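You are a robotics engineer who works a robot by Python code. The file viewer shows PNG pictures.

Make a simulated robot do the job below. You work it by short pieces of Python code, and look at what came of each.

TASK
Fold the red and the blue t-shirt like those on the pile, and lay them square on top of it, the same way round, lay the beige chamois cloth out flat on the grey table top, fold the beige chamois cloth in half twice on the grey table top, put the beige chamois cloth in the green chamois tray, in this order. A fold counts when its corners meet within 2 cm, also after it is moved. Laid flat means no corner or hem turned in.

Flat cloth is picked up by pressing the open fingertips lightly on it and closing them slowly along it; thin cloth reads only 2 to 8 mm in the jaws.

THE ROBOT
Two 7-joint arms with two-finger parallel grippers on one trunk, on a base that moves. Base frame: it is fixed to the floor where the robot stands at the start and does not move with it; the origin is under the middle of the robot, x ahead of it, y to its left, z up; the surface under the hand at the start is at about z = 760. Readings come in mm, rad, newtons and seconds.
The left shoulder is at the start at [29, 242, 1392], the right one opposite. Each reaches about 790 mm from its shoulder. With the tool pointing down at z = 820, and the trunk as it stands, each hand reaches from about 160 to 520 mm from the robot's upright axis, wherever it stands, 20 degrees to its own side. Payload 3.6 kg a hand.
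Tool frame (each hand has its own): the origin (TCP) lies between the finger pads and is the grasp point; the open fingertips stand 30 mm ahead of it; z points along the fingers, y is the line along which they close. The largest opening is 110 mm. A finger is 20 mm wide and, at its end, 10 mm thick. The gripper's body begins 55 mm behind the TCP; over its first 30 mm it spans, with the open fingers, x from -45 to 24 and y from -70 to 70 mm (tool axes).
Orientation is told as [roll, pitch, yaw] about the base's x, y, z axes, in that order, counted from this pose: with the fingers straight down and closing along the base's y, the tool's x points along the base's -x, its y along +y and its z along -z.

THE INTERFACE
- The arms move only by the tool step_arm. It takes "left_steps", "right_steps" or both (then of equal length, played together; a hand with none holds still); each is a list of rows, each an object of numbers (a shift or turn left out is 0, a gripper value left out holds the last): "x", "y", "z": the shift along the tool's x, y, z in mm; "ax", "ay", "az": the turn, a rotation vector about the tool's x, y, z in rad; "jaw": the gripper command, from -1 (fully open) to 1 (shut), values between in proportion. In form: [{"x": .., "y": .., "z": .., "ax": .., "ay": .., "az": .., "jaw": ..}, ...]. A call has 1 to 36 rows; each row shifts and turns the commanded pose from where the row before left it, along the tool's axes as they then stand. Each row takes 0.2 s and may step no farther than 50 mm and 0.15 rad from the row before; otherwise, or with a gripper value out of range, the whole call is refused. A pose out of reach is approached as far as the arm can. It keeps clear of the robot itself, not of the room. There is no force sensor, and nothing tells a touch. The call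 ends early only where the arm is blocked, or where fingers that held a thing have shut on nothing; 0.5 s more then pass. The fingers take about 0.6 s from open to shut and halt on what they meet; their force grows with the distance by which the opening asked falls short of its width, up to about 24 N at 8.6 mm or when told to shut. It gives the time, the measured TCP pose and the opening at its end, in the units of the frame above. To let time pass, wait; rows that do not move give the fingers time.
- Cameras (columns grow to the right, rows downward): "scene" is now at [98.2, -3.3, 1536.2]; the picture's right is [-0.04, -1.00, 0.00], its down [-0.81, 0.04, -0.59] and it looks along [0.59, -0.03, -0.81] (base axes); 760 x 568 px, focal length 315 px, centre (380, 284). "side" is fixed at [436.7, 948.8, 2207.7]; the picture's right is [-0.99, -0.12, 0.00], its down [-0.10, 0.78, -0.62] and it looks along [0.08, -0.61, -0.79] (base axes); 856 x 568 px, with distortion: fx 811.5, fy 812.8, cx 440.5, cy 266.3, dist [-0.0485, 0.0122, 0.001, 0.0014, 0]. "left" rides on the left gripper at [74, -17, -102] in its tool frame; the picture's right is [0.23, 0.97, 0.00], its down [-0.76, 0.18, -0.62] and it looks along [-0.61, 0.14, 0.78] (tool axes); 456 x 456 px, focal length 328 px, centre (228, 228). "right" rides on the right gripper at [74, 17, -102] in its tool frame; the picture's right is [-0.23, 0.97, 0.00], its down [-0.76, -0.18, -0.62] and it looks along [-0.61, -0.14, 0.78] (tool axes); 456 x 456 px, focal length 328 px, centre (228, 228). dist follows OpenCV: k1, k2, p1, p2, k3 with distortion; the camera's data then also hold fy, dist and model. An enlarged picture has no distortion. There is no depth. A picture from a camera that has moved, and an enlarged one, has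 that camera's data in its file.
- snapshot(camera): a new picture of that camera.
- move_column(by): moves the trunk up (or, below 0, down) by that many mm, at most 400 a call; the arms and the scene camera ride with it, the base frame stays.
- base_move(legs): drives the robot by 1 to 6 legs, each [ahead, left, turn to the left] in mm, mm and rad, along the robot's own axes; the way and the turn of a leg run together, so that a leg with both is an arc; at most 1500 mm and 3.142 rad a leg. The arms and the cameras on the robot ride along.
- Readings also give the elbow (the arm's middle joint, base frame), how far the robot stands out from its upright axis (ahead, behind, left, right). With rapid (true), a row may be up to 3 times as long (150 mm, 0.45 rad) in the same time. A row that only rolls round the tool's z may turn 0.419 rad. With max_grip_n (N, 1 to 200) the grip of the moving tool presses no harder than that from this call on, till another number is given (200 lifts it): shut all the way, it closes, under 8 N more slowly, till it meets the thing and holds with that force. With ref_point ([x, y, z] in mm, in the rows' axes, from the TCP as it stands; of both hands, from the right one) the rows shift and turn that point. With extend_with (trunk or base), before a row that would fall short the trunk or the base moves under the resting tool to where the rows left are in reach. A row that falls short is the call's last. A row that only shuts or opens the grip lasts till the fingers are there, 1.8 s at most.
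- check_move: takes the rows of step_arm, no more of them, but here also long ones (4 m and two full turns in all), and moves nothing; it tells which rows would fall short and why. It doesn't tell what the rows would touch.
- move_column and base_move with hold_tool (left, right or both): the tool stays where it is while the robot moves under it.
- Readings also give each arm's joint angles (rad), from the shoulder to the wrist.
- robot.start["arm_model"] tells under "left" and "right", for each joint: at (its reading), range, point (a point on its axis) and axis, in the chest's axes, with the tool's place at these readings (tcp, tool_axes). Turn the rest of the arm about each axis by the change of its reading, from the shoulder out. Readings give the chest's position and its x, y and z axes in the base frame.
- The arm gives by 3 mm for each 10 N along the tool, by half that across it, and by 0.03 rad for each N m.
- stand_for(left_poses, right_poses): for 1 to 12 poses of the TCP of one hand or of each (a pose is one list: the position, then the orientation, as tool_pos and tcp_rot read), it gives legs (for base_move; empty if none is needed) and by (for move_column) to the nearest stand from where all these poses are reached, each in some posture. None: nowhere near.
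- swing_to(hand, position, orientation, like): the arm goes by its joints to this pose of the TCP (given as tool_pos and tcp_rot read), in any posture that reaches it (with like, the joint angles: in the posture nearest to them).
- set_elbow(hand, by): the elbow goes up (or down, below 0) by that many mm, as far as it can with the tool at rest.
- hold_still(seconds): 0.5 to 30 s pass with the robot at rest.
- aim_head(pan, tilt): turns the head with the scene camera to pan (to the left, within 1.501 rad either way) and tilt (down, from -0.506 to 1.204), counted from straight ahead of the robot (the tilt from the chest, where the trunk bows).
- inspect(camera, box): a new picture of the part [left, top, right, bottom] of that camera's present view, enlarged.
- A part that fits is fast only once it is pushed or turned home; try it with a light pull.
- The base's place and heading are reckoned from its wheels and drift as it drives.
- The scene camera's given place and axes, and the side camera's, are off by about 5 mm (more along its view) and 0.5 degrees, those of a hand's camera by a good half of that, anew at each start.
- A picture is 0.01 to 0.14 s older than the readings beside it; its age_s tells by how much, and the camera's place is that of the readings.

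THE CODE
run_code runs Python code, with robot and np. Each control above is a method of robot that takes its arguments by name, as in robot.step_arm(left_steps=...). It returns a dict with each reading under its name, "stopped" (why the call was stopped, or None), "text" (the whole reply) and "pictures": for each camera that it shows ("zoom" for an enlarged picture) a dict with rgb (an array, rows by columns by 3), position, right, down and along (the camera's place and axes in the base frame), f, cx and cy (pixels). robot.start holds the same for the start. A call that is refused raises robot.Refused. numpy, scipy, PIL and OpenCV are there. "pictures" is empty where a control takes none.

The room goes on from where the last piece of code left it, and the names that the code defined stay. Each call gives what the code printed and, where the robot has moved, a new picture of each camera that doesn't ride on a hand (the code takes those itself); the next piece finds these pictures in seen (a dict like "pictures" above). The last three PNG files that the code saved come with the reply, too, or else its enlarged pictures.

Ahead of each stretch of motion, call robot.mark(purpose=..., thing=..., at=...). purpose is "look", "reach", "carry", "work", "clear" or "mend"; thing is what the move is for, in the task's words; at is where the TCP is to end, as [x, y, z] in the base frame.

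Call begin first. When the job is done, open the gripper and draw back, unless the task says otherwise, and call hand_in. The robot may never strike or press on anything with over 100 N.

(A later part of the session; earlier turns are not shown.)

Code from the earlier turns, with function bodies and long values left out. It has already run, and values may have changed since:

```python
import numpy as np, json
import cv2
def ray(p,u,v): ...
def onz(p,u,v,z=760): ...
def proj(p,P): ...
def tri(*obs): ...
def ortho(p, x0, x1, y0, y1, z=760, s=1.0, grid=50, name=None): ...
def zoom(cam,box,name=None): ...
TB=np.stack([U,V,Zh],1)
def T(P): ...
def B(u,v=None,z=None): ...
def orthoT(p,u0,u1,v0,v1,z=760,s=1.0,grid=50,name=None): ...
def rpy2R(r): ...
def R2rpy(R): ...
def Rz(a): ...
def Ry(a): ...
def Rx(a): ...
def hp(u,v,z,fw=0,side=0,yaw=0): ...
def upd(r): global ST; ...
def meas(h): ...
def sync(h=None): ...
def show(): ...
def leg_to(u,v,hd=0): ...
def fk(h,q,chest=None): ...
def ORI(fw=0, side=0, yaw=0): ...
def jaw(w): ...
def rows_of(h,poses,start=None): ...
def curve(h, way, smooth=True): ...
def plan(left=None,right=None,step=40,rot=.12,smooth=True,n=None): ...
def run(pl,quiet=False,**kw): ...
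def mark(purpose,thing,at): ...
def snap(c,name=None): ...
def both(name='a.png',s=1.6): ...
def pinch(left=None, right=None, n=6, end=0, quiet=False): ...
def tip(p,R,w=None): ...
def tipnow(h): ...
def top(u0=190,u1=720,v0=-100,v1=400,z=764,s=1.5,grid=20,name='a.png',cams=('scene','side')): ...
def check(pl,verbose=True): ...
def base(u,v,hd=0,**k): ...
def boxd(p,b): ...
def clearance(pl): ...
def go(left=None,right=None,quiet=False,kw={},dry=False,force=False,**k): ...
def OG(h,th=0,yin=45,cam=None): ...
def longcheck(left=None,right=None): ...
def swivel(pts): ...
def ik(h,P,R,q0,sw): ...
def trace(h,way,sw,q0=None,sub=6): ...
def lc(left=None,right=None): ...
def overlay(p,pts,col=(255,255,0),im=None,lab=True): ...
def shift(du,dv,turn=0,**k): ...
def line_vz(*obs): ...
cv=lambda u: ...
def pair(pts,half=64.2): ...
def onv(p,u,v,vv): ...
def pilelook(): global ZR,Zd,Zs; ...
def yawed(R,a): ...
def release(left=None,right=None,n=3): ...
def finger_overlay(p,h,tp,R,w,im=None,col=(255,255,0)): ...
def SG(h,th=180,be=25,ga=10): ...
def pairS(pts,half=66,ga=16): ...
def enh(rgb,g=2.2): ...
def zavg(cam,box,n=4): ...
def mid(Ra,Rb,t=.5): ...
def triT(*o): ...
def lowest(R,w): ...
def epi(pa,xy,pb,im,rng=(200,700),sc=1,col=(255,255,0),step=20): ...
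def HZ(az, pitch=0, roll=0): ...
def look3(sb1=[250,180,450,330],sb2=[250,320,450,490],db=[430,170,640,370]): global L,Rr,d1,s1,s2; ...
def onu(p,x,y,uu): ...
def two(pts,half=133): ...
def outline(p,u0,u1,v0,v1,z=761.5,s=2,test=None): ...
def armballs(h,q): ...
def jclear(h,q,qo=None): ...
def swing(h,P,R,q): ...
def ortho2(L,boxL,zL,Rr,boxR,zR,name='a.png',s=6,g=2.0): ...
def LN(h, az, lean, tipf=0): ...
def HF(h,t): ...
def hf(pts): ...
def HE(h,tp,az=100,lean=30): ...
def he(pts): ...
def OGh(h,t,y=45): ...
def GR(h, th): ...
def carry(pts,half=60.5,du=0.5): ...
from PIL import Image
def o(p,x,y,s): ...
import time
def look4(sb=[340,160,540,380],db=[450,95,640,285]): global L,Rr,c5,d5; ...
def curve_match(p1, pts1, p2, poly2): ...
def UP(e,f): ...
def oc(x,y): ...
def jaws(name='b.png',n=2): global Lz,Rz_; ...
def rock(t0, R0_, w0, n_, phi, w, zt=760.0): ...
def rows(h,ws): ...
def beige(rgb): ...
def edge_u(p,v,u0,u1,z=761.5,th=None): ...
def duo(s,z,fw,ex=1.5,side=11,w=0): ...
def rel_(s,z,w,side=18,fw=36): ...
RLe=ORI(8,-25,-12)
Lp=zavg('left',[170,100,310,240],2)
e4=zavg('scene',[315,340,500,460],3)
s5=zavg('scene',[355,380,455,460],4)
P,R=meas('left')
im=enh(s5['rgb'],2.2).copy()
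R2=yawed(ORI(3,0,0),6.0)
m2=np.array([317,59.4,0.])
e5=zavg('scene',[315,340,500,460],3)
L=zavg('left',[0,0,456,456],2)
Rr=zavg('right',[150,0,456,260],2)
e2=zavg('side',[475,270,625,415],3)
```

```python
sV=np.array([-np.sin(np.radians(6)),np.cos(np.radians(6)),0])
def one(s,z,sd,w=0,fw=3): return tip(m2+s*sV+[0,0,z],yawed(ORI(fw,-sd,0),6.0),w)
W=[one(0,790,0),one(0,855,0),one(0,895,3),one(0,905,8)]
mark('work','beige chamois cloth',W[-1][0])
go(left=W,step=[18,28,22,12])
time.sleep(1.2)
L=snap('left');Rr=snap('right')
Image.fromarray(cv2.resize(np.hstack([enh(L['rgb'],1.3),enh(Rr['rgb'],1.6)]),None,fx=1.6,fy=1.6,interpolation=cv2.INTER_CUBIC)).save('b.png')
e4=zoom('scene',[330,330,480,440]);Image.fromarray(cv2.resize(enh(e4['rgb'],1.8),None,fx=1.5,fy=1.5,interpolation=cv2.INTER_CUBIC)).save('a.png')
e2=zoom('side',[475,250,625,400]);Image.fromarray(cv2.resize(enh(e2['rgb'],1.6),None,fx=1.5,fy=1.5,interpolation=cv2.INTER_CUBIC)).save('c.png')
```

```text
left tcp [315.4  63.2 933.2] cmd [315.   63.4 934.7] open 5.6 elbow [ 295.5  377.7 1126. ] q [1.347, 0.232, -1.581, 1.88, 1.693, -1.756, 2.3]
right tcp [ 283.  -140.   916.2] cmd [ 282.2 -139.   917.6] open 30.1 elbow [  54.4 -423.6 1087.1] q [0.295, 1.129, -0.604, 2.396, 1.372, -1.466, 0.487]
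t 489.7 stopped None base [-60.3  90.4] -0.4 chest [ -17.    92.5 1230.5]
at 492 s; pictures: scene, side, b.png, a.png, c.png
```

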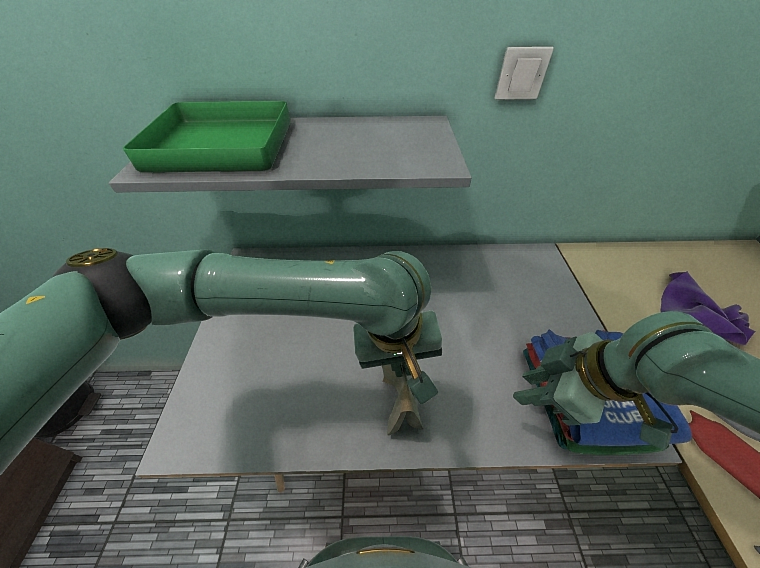

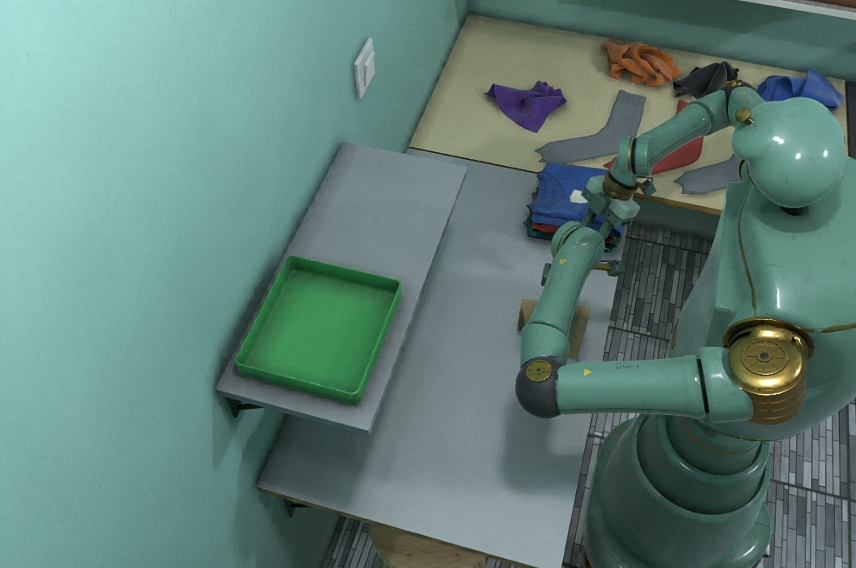

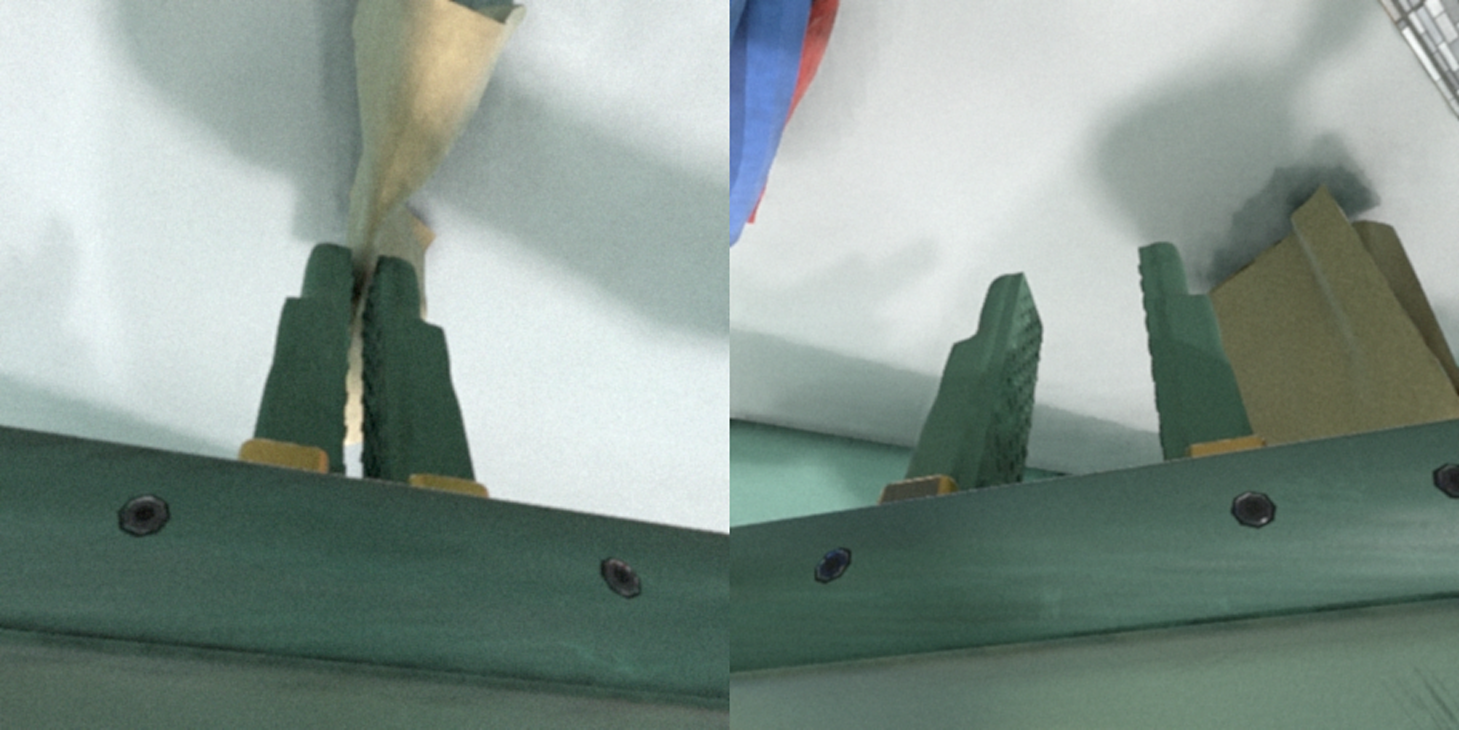

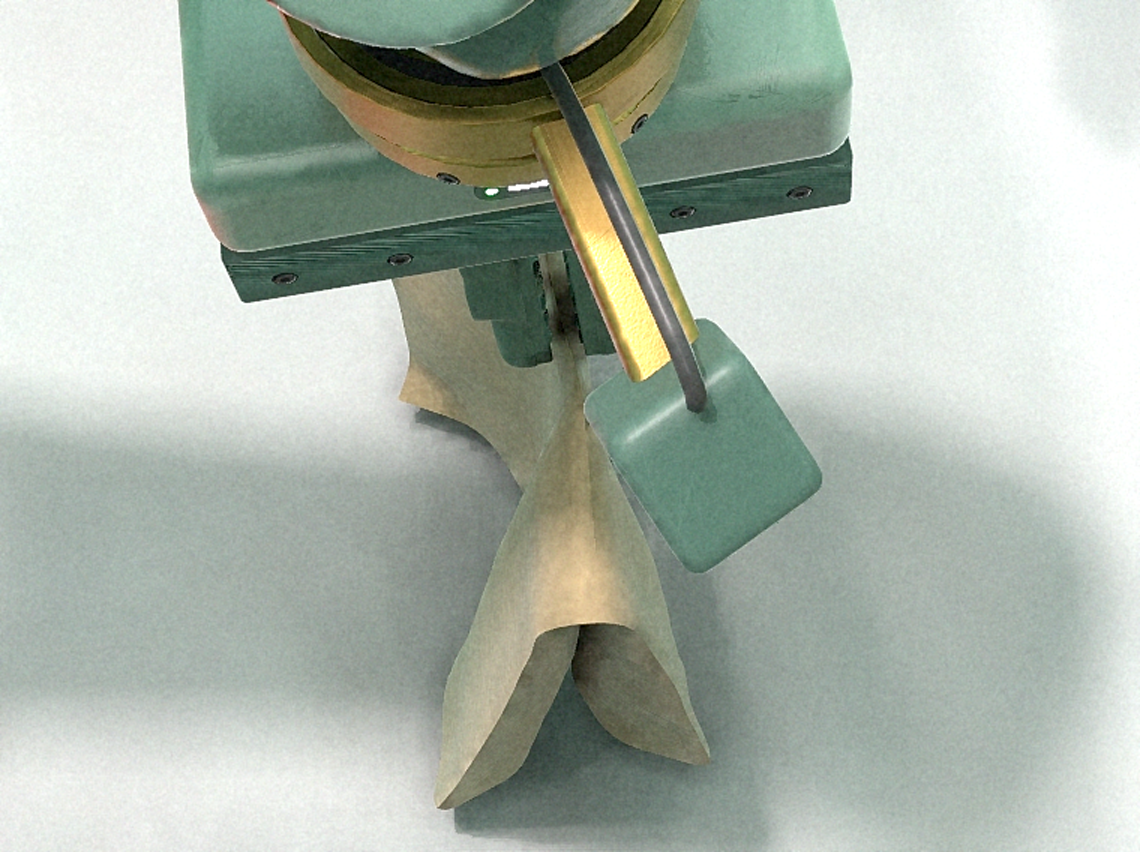

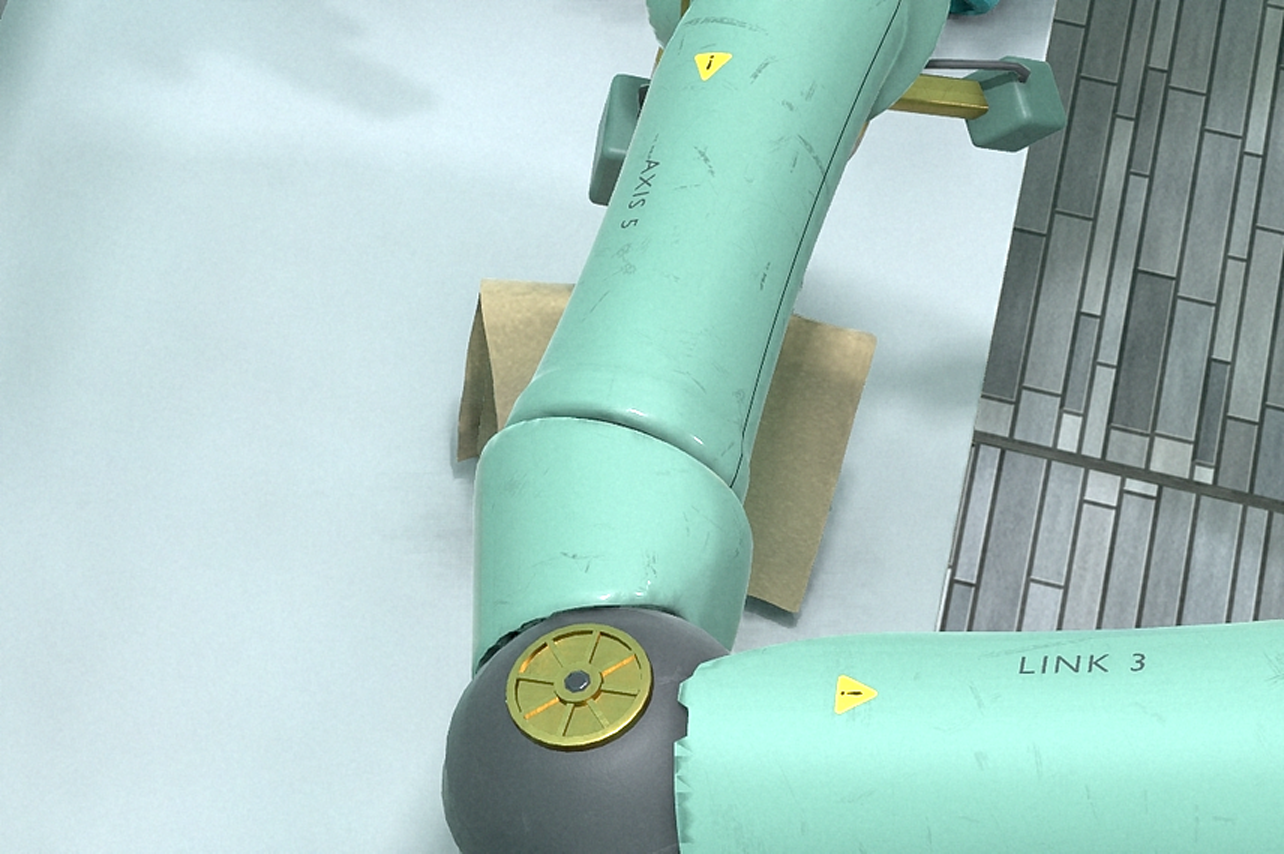

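```python
print(m2, sV)
print(tipnow('left'), tipnow('right'))
```

```text
[317.   59.4   0. ] [-0.10452846  0.9945219   0.        ]
[317.   59.4 905. ] [ 290. -130.  890.]
at 492 s; pictures: none, as the robot has not moved
```

```python
ps=snap('scene');pd=snap('side');pr=snap('right')
def boxfor(p,pts,pad=10):
    uv=proj(p,[B(*q) for q in pts]);H,W=p['rgb'].shape[:2]
    return [max(0,uv[:,0].min()-pad),max(0,uv[:,1].min()-pad),min(W,uv[:,0].max()+pad),min(H,uv[:,1].max()+pad)]
pts=[(u,v,z) for u in(220,420) for v in(-60,200) for z in(760,930)]
a=zoom('scene',boxfor(ps,pts),'a.png');b=zoom('side',boxfor(pd,pts),'b.png')
Image.fromarray(pr['rgb']).resize((912,912)).save('c.png')
```

```text
at 492 s; pictures: a.png, b.png, c.png
```

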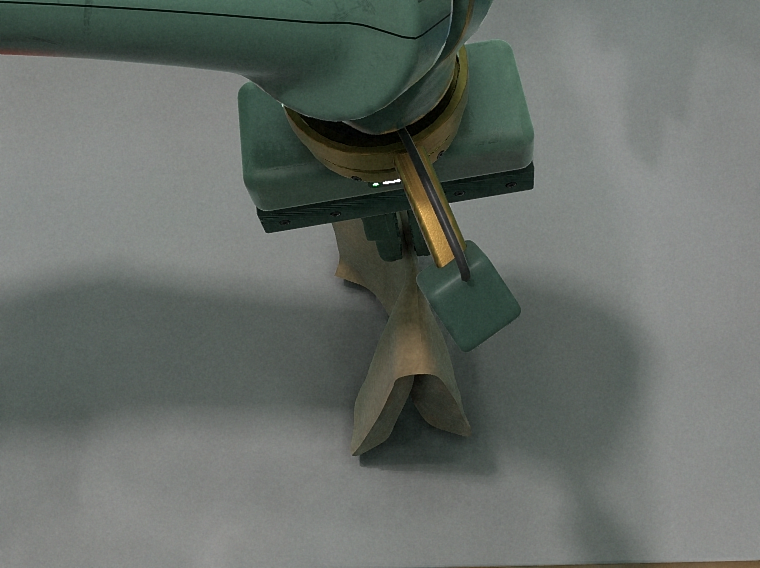

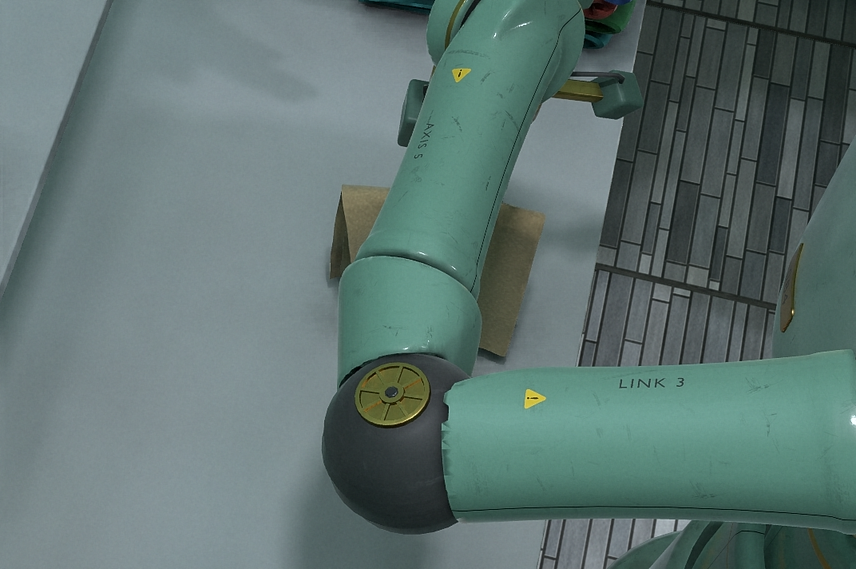

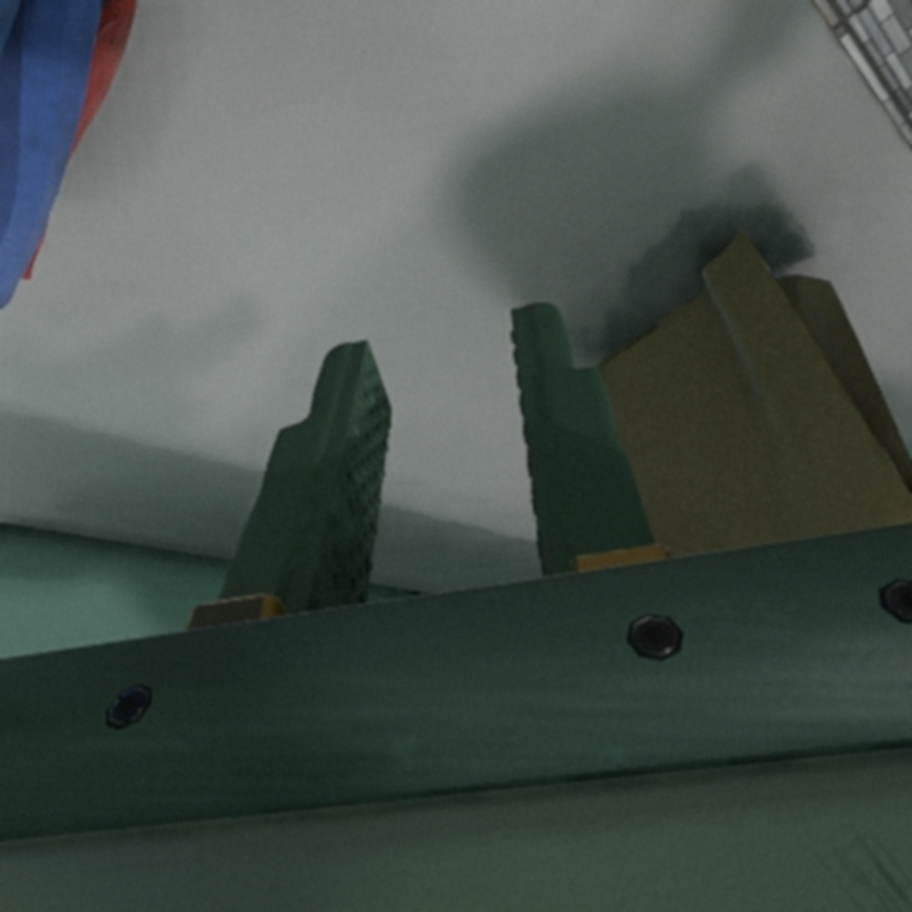

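```python
mark('work','beige chamois cloth',m2+205*sV+[0,0,790])
W=[one(25,897,22),one(60,886,32),one(90,870,36)]
go(left=W,step=12)
def lookc(pts,cams=('scene','side')):
    for c,nm in zip(cams,'ab'):
        p=snap(c);zoom(c,boxfor(p,pts),nm+'.png')
lookc([(u,v,z) for u in(220,420) for v in(-20,240) for z in(760,900)])
Image.fromarray(enh(snap('left')['rgb'],1.3)).resize((912,912)).save('c.png')
```

```text
left tcp [304.3 166.2 892.4] cmd [304.2 166.3 894.2] open 3.5 elbow [ 175.4  543.5 1073.1] q [0.925, 0.824, -1.361, 2.147, 1.307, -1.065, 1.663]
right tcp [ 283.  -140.   916.2] cmd [ 282.2 -139.   917.6] open 30.1 elbow [  54.4 -423.6 1087.1] q [0.295, 1.129, -0.604, 2.396, 1.372, -1.466, 0.487]
t 494.2 stopped None base [-60.3  90.4] -0.4 chest [ -17.1   92.5 1230.5]
at 494 s; pictures: scene, side, a.png, b.png, c.png
```

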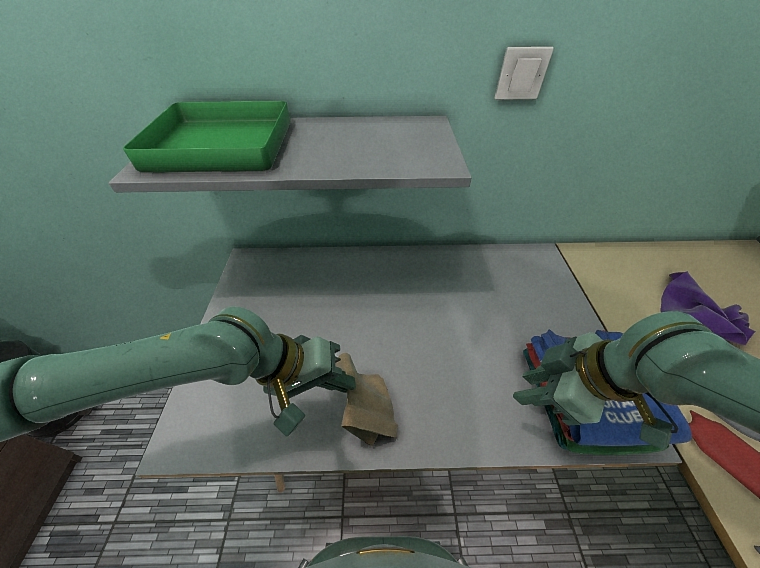

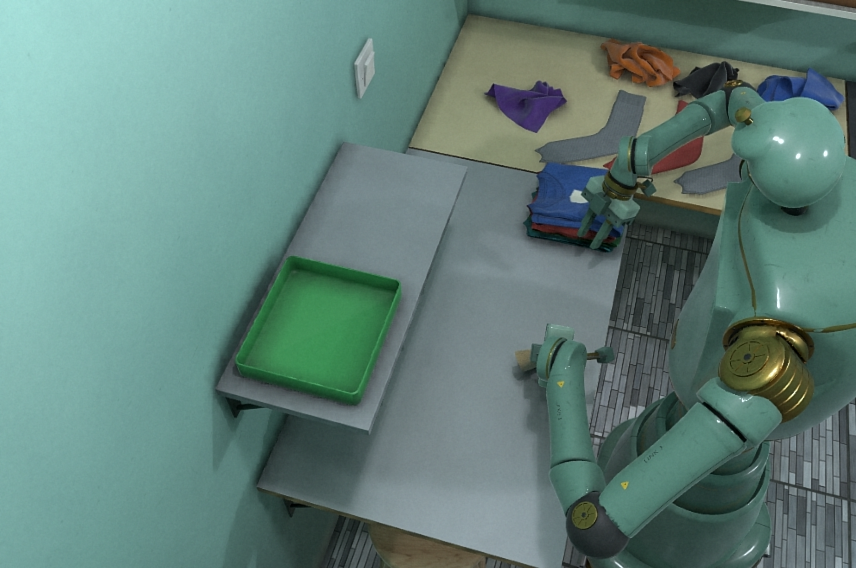

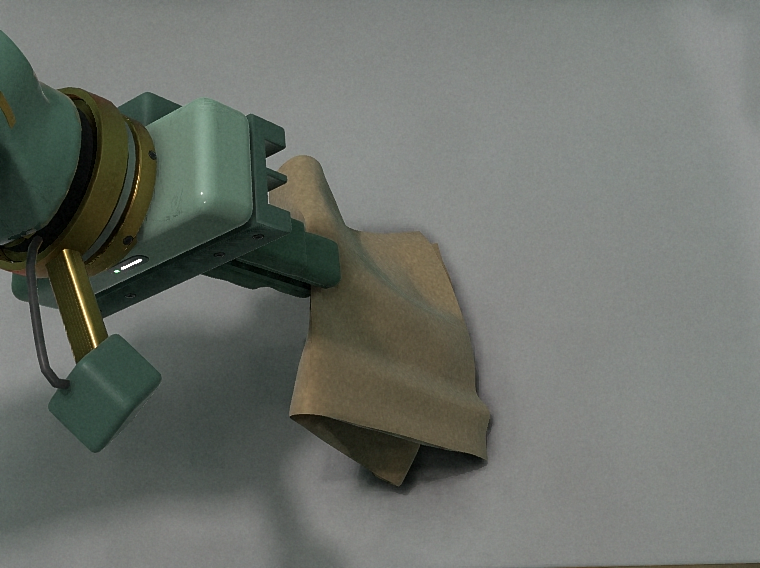

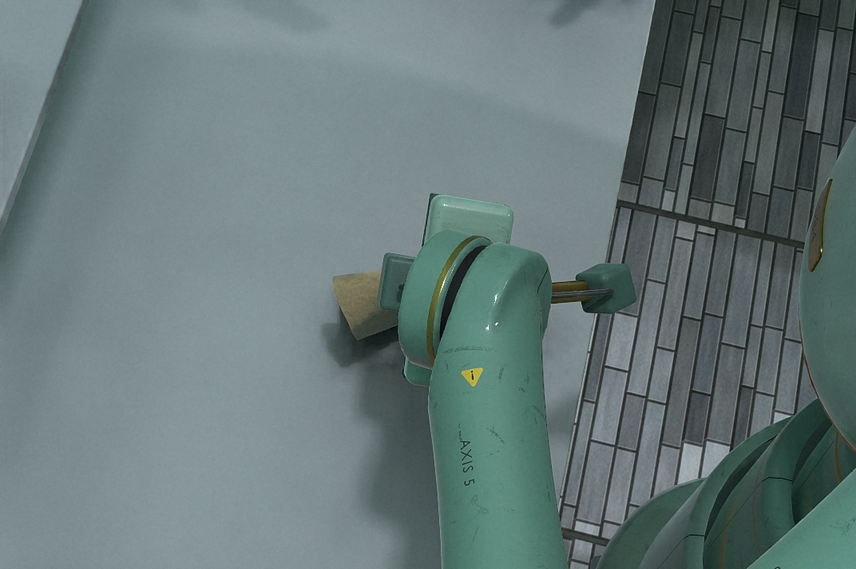

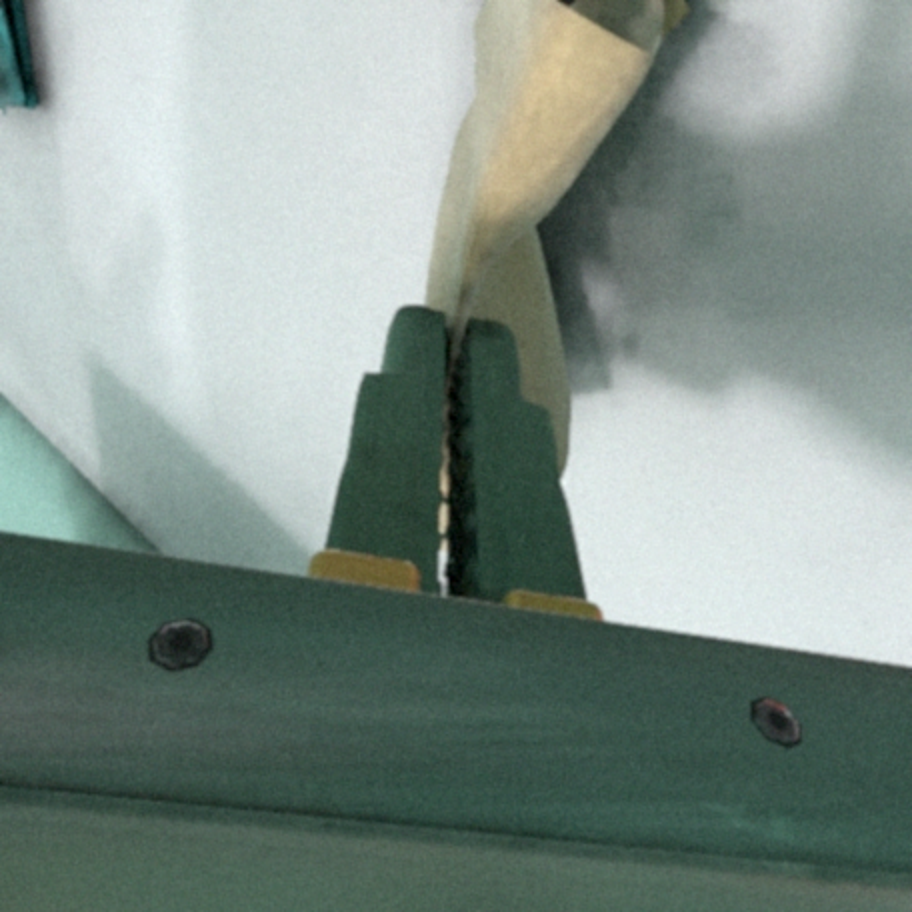

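```python
ps=snap('scene')
a=zavg('scene',boxfor(ps,[(u,v,z) for u in(230,400) for v in(40,190) for z in(760,880)],0));Image.fromarray(enh(a['rgb'],1.4)).save('a.png')
pr=snap('right');Image.fromarray(enh(pr['rgb'],1.4)).resize((912,912)).save('b.png')
c=zavg('left',[170,0,400,230]);Image.fromarray(enh(c['rgb'],1.2)).resize((912,912)).save('c.png')
print(a['rgb'].shape)
```

```text
(568, 760, 3)
at 494 s; pictures: a.png, b.png, c.png
```

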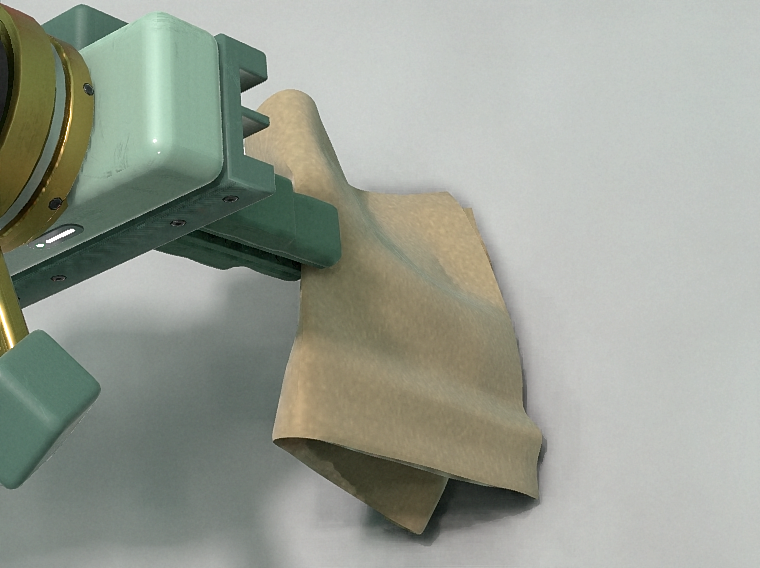

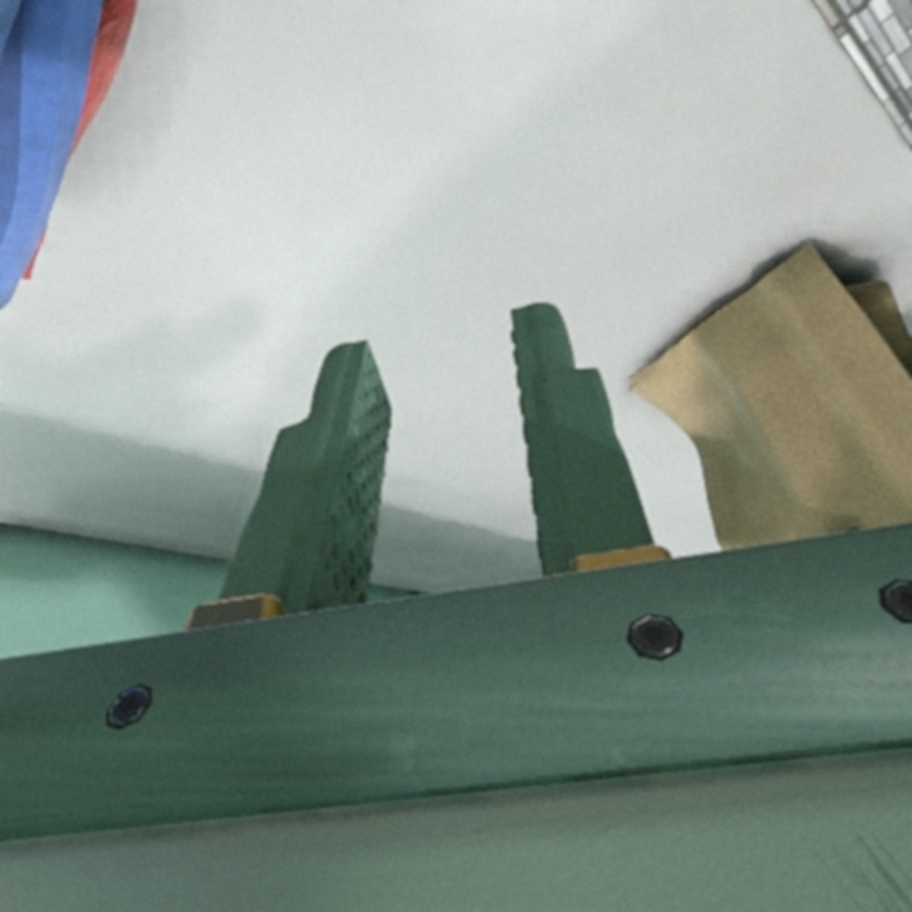

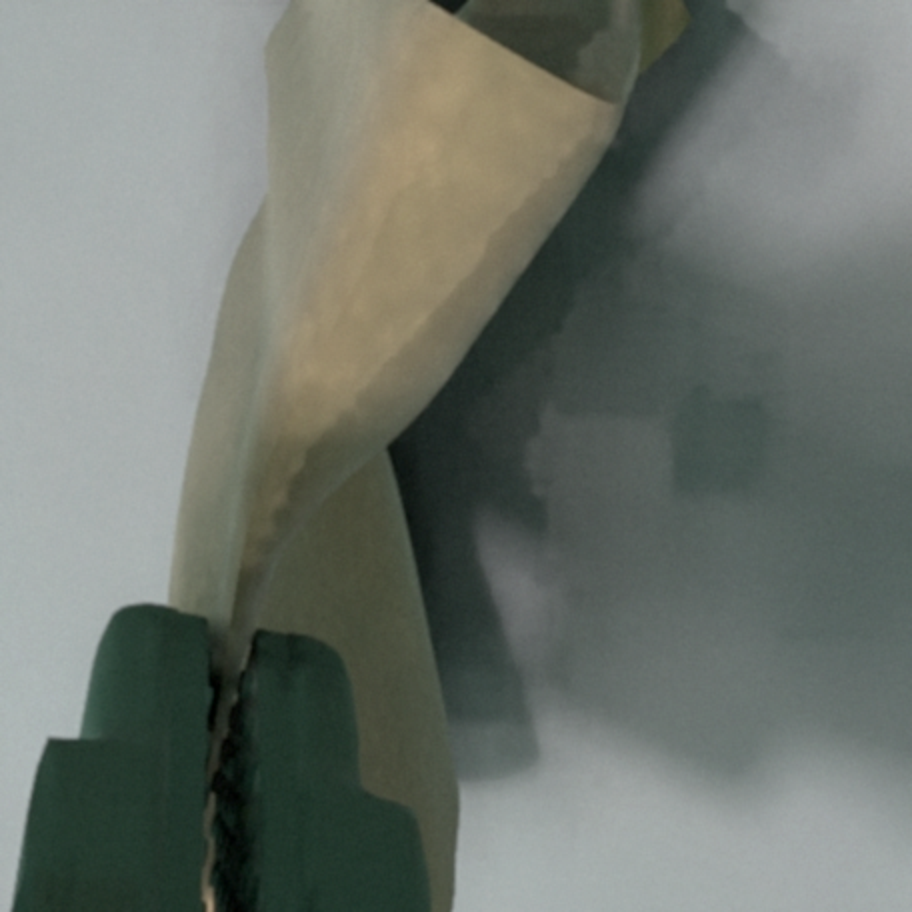

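```python
W=[one(125,846,40),one(160,818,44),one(185,795,46)]
go(left=W,step=14)
ps=snap('scene')
a=zavg('scene',boxfor(ps,[(u,v,z) for u in(210,400) for v in(60,280) for z in(760,820)],0));Image.fromarray(enh(a['rgb'],1.4)).save('a.png')
Image.fromarray(enh(snap('right')['rgb'],1.4)).resize((912,912)).save('b.png')
Image.fromarray(enh(snap('left')['rgb'],1.2)).resize((912,912)).save('c.png')
```

```text
left tcp [293.9 264.  813.7] cmd [293.8 264.7 815.8] open 3.5 elbow [ 104.2  592.4 1084. ] q [0.691, 1.061, -1.347, 1.913, 1.726, -0.569, 0.702]
right tcp [ 283.  -140.1  916.2] cmd [ 282.2 -139.   917.6] open 30.1 elbow [  54.4 -423.6 1087.1] q [0.295, 1.129, -0.604, 2.396, 1.372, -1.466, 0.487]
t 496.9 stopped None base [-60.3  90.4] -0.4 chest [ -17.    92.4 1230.5]
at 497 s; pictures: scene, side, a.png, b.png, c.png
```

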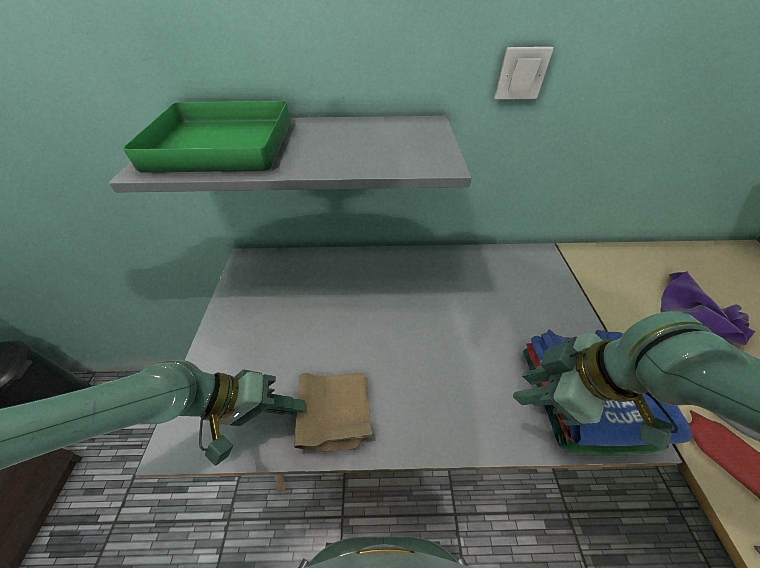

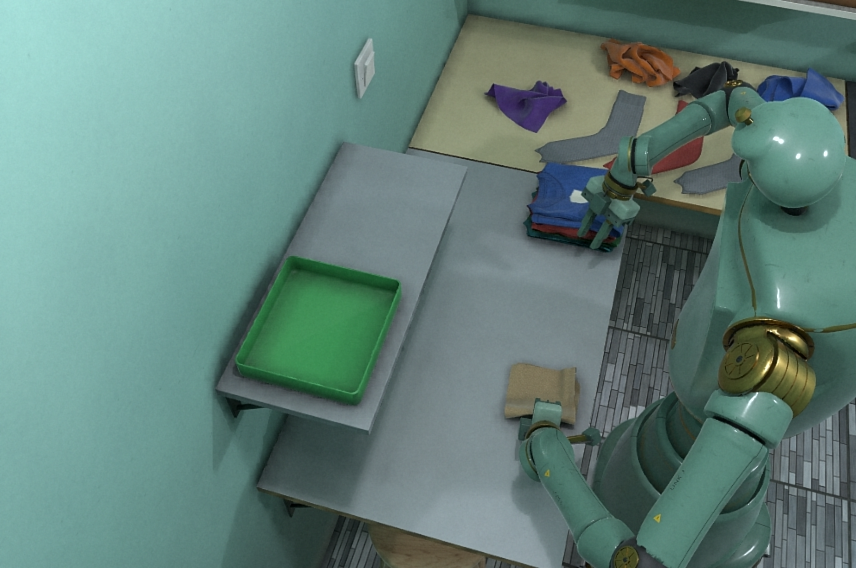

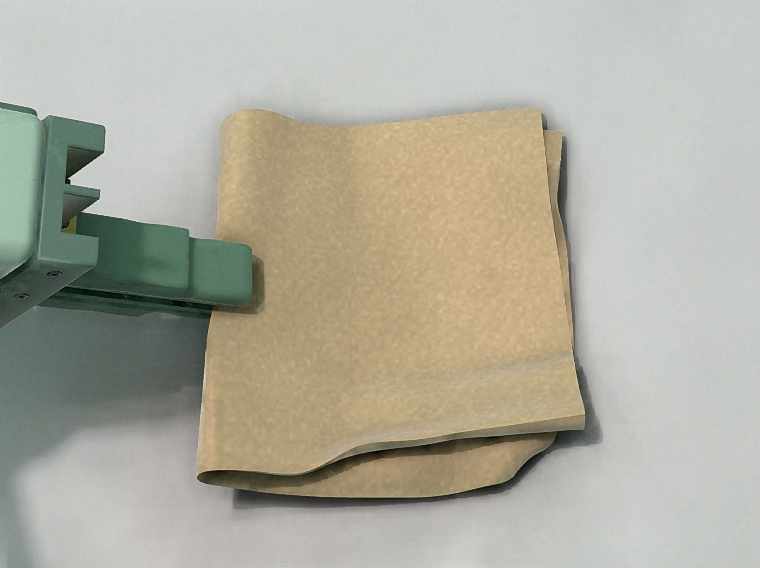

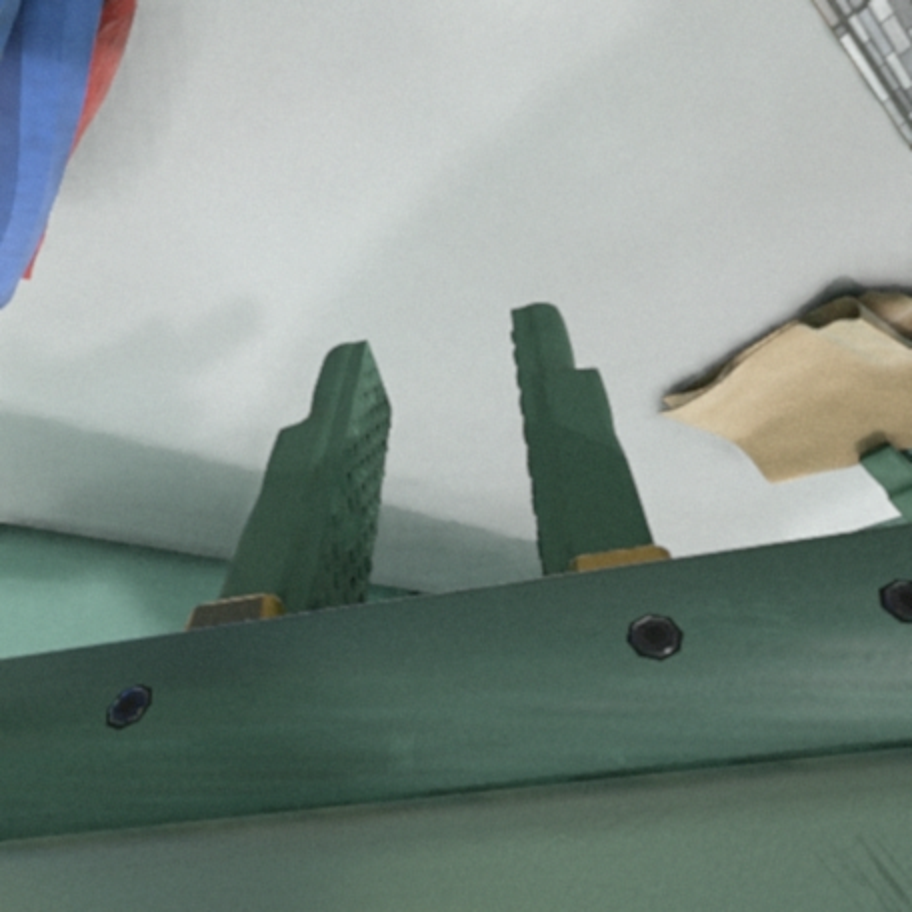

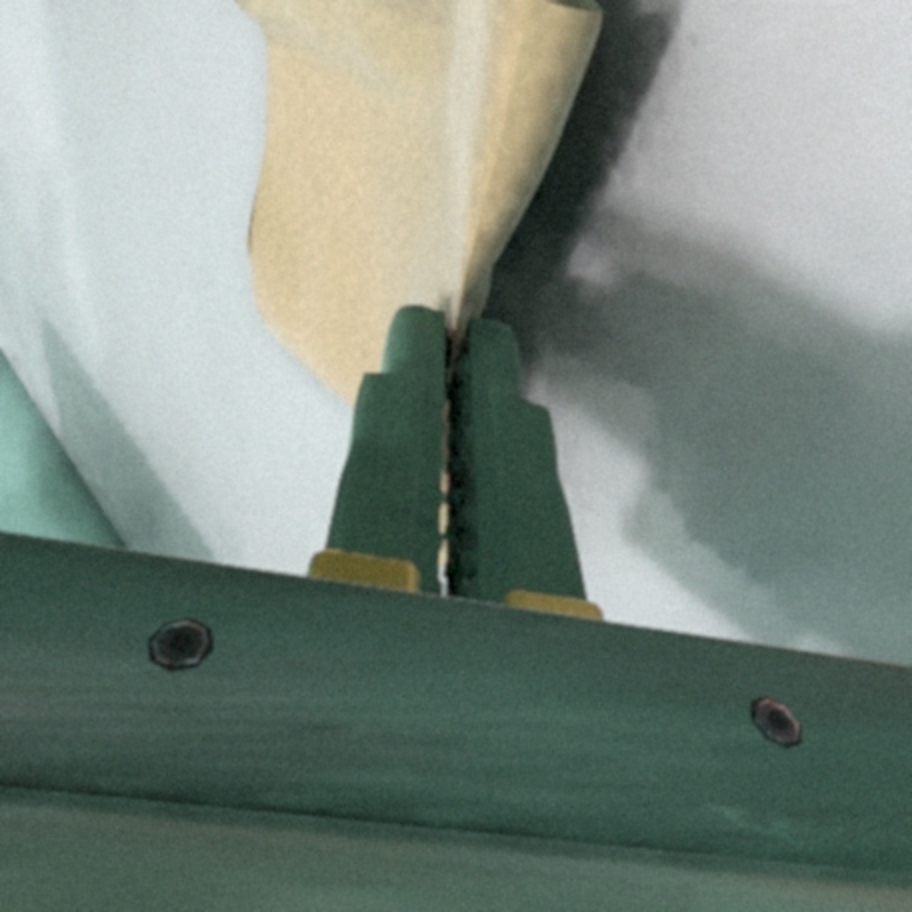

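```python
r_=zavg('right',[320,110,456,246]);Image.fromarray(enh(r_['rgb'],1.5)).resize((912,912),Image.BICUBIC).save('a.png')
pd=snap('side');b=zavg('side',boxfor(pd,[(u,v,z) for u in(215,385) for v in(100,270) for z in(760,800)],0));Image.fromarray(enh(b['rgb'],1.5)).save('b.png')
c=zavg('scene',boxfor(ps,[(u,v,z) for u in(220,300) for v in(110,210) for z in(760,790)],0));Image.fromarray(enh(c['rgb'],1.5)).save('c.png')
```

```text
at 497 s; pictures: a.png, b.png, c.png
```

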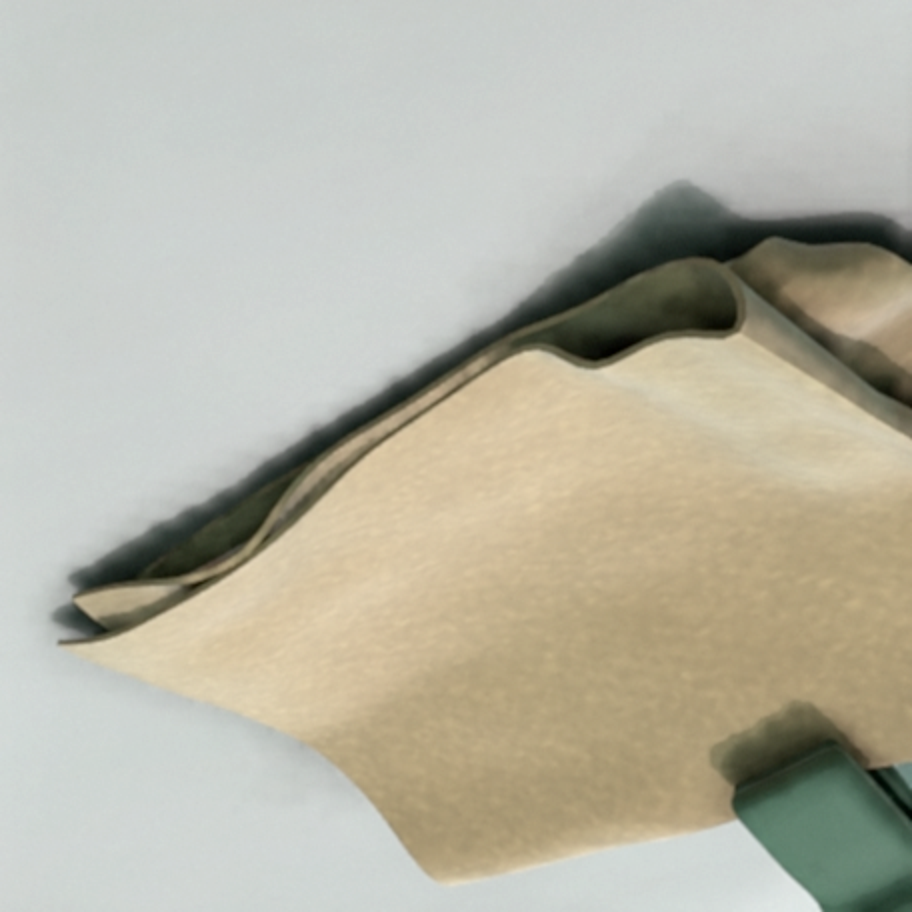

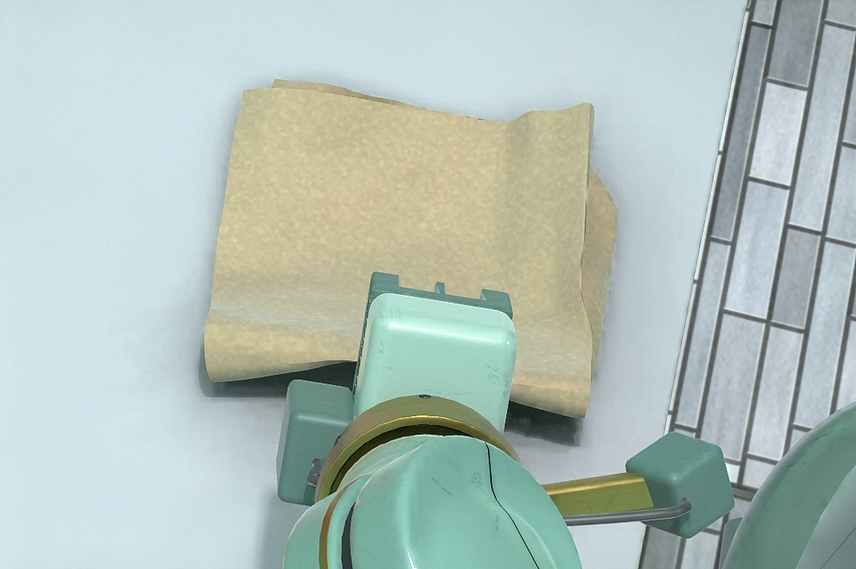

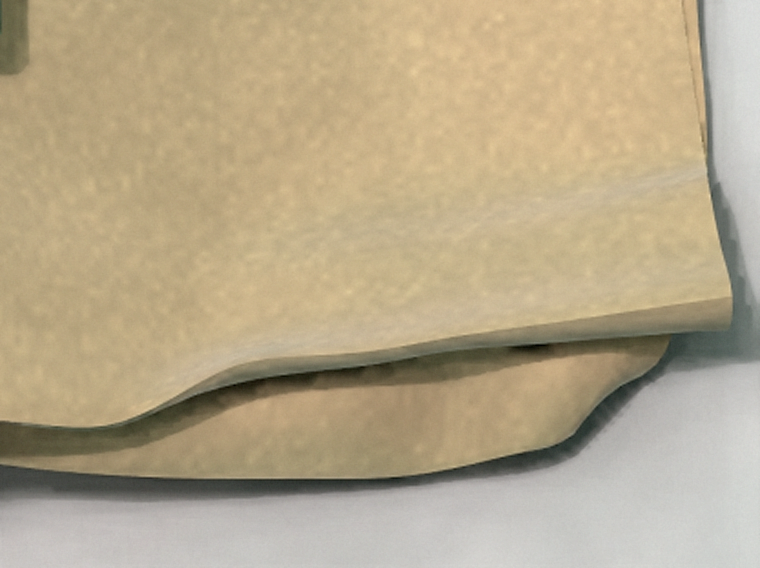

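```python
k=r_['rgb'].shape[0]/912
print(r_['rgb'].shape)
a=zavg('scene',boxfor(ps,[(u,v,z) for u in(210,400) for v in(60,280) for z in(760,820)],0))
def t3(*obs): 
    return triT(*obs)
try:
    print('upper near corner',triT(o(c,731,312),o(b,591,105),o(r_,738*k,300*k)))
    print('chamfer1',triT(o(c,572,437),o(b,617,205)))
    print('chamfer2',triT(o(c,668,345),o(r_,775*k,238*k)))
    print('far top',triT(o(a,541,110),o(b,245,90),o(r_,58*k,642*k)))
    print('far 2nd',triT(o(a,562,132),o(b,275,80),o(r_,74*k,598*k)))
    print('fold near',triT(o(a,198,477),o(b,586,416)))
    print('fold far',triT(o(a,222,125),o(b,208,378)))
except Exception as e: print(e)
```

```text
(456, 456, 3)
o() missing 1 required positional argument: 's'
at 497 s; pictures: 1567_zoom.png, 1568_zoom.png, 1569_zoom.png
```

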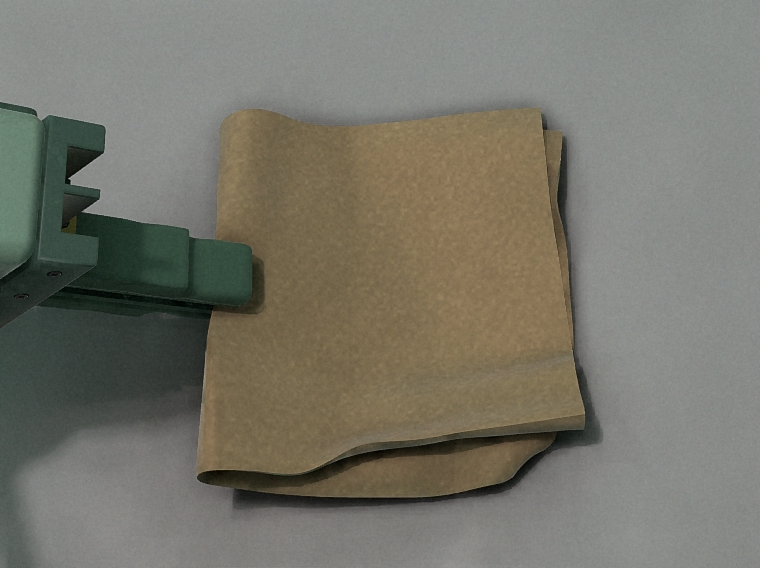

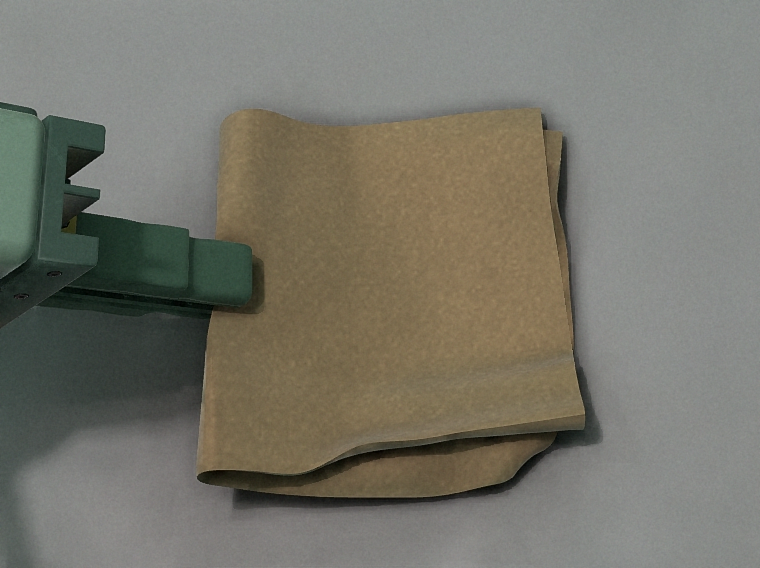

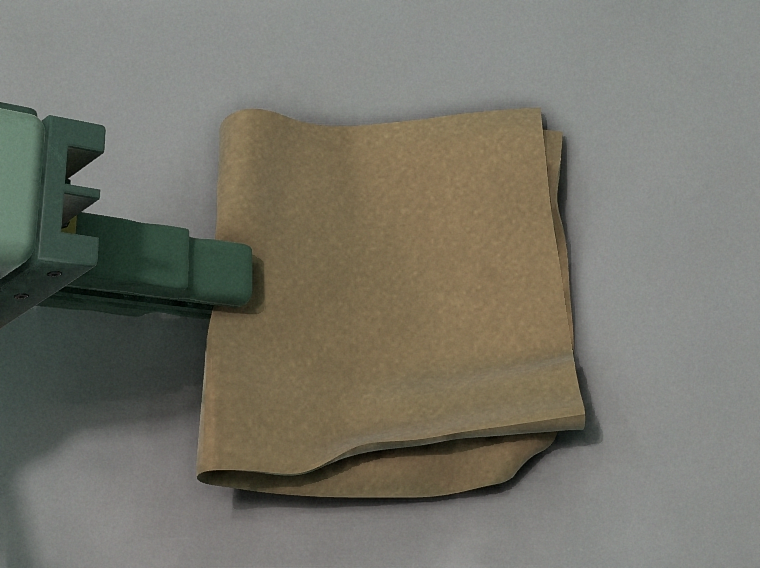

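```python
print('upper near corner',triT(o(c,731,312,1),o(b,591,105,1),o(r_,738,300,2)))
print('upper near corner s+r',triT(o(c,731,312,1),o(r_,738,300,2)))
print('chamfer1',triT(o(c,572,437,1),o(b,617,205,1)))
print('chamfer1 r',triT(o(c,572,437,1),o(r_,865,243,2)))
print('chamfer2',triT(o(c,655,372,1),o(r_,775,238,2)))
print('far top',triT(o(a,541,110,1),o(b,245,90,1),o(r_,58,642,2)))
print('far top s+r',triT(o(a,541,110,1),o(r_,58,642,2)))
print('far 2nd',triT(o(a,562,132,1),o(b,275,80,1),o(r_,74,598,2)))
print('far 2nd s+r',triT(o(a,562,132,1),o(r_,74,598,2)))
print('fold near',triT(o(a,198,477,1),o(b,586,416,1)))
print('fold far',triT(o(a,222,125,1),o(b,208,378,1)))
for xy in[(572,437),(655,372),(668,345),(380,478)]: print(xy,T(onz(c,*xy,765)))
```

```text
upper near corner (array([254. , 103.4, 784.2]), [3.3, 4.7, 2.4])
upper near corner s+r (array([252.9, 106.3, 781.1]), [0.4, 0.4])
chamfer1 (array([239.1, 131.5, 769.5]), [1.7, 1.7])
chamfer1 r (array([238.5, 132.4, 766.2]), [0.1, 0.1])
chamfer2 (array([247.4, 119.1, 766.6]), [0.6, 0.6])
far top (array([380. , 123.9, 768.9]), [3.7, 5.9, 2.9])
far top s+r (array([379.2, 127. , 765.5]), [0.1, 0.1])
far 2nd (array([370.5, 115.2, 767.5]), [3.2, 5.4, 3.0])
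far 2nd s+r (array([369.7, 118. , 764.3]), [0.4, 0.4])
fold near (array([234.5, 236.2, 797.4]), [3.6, 3.6])
fold far (array([366.8, 252.2, 785.9]), [3.7, 3.7])
(572, 437) [238.7 132.4 765. ]
(655, 372) [248.5 119.1 765. ]
(668, 345) [252.7 117.1 765. ]
(380, 478) [232.6 163.3 765. ]
at 497 s; pictures: none, as the robot has not moved
```

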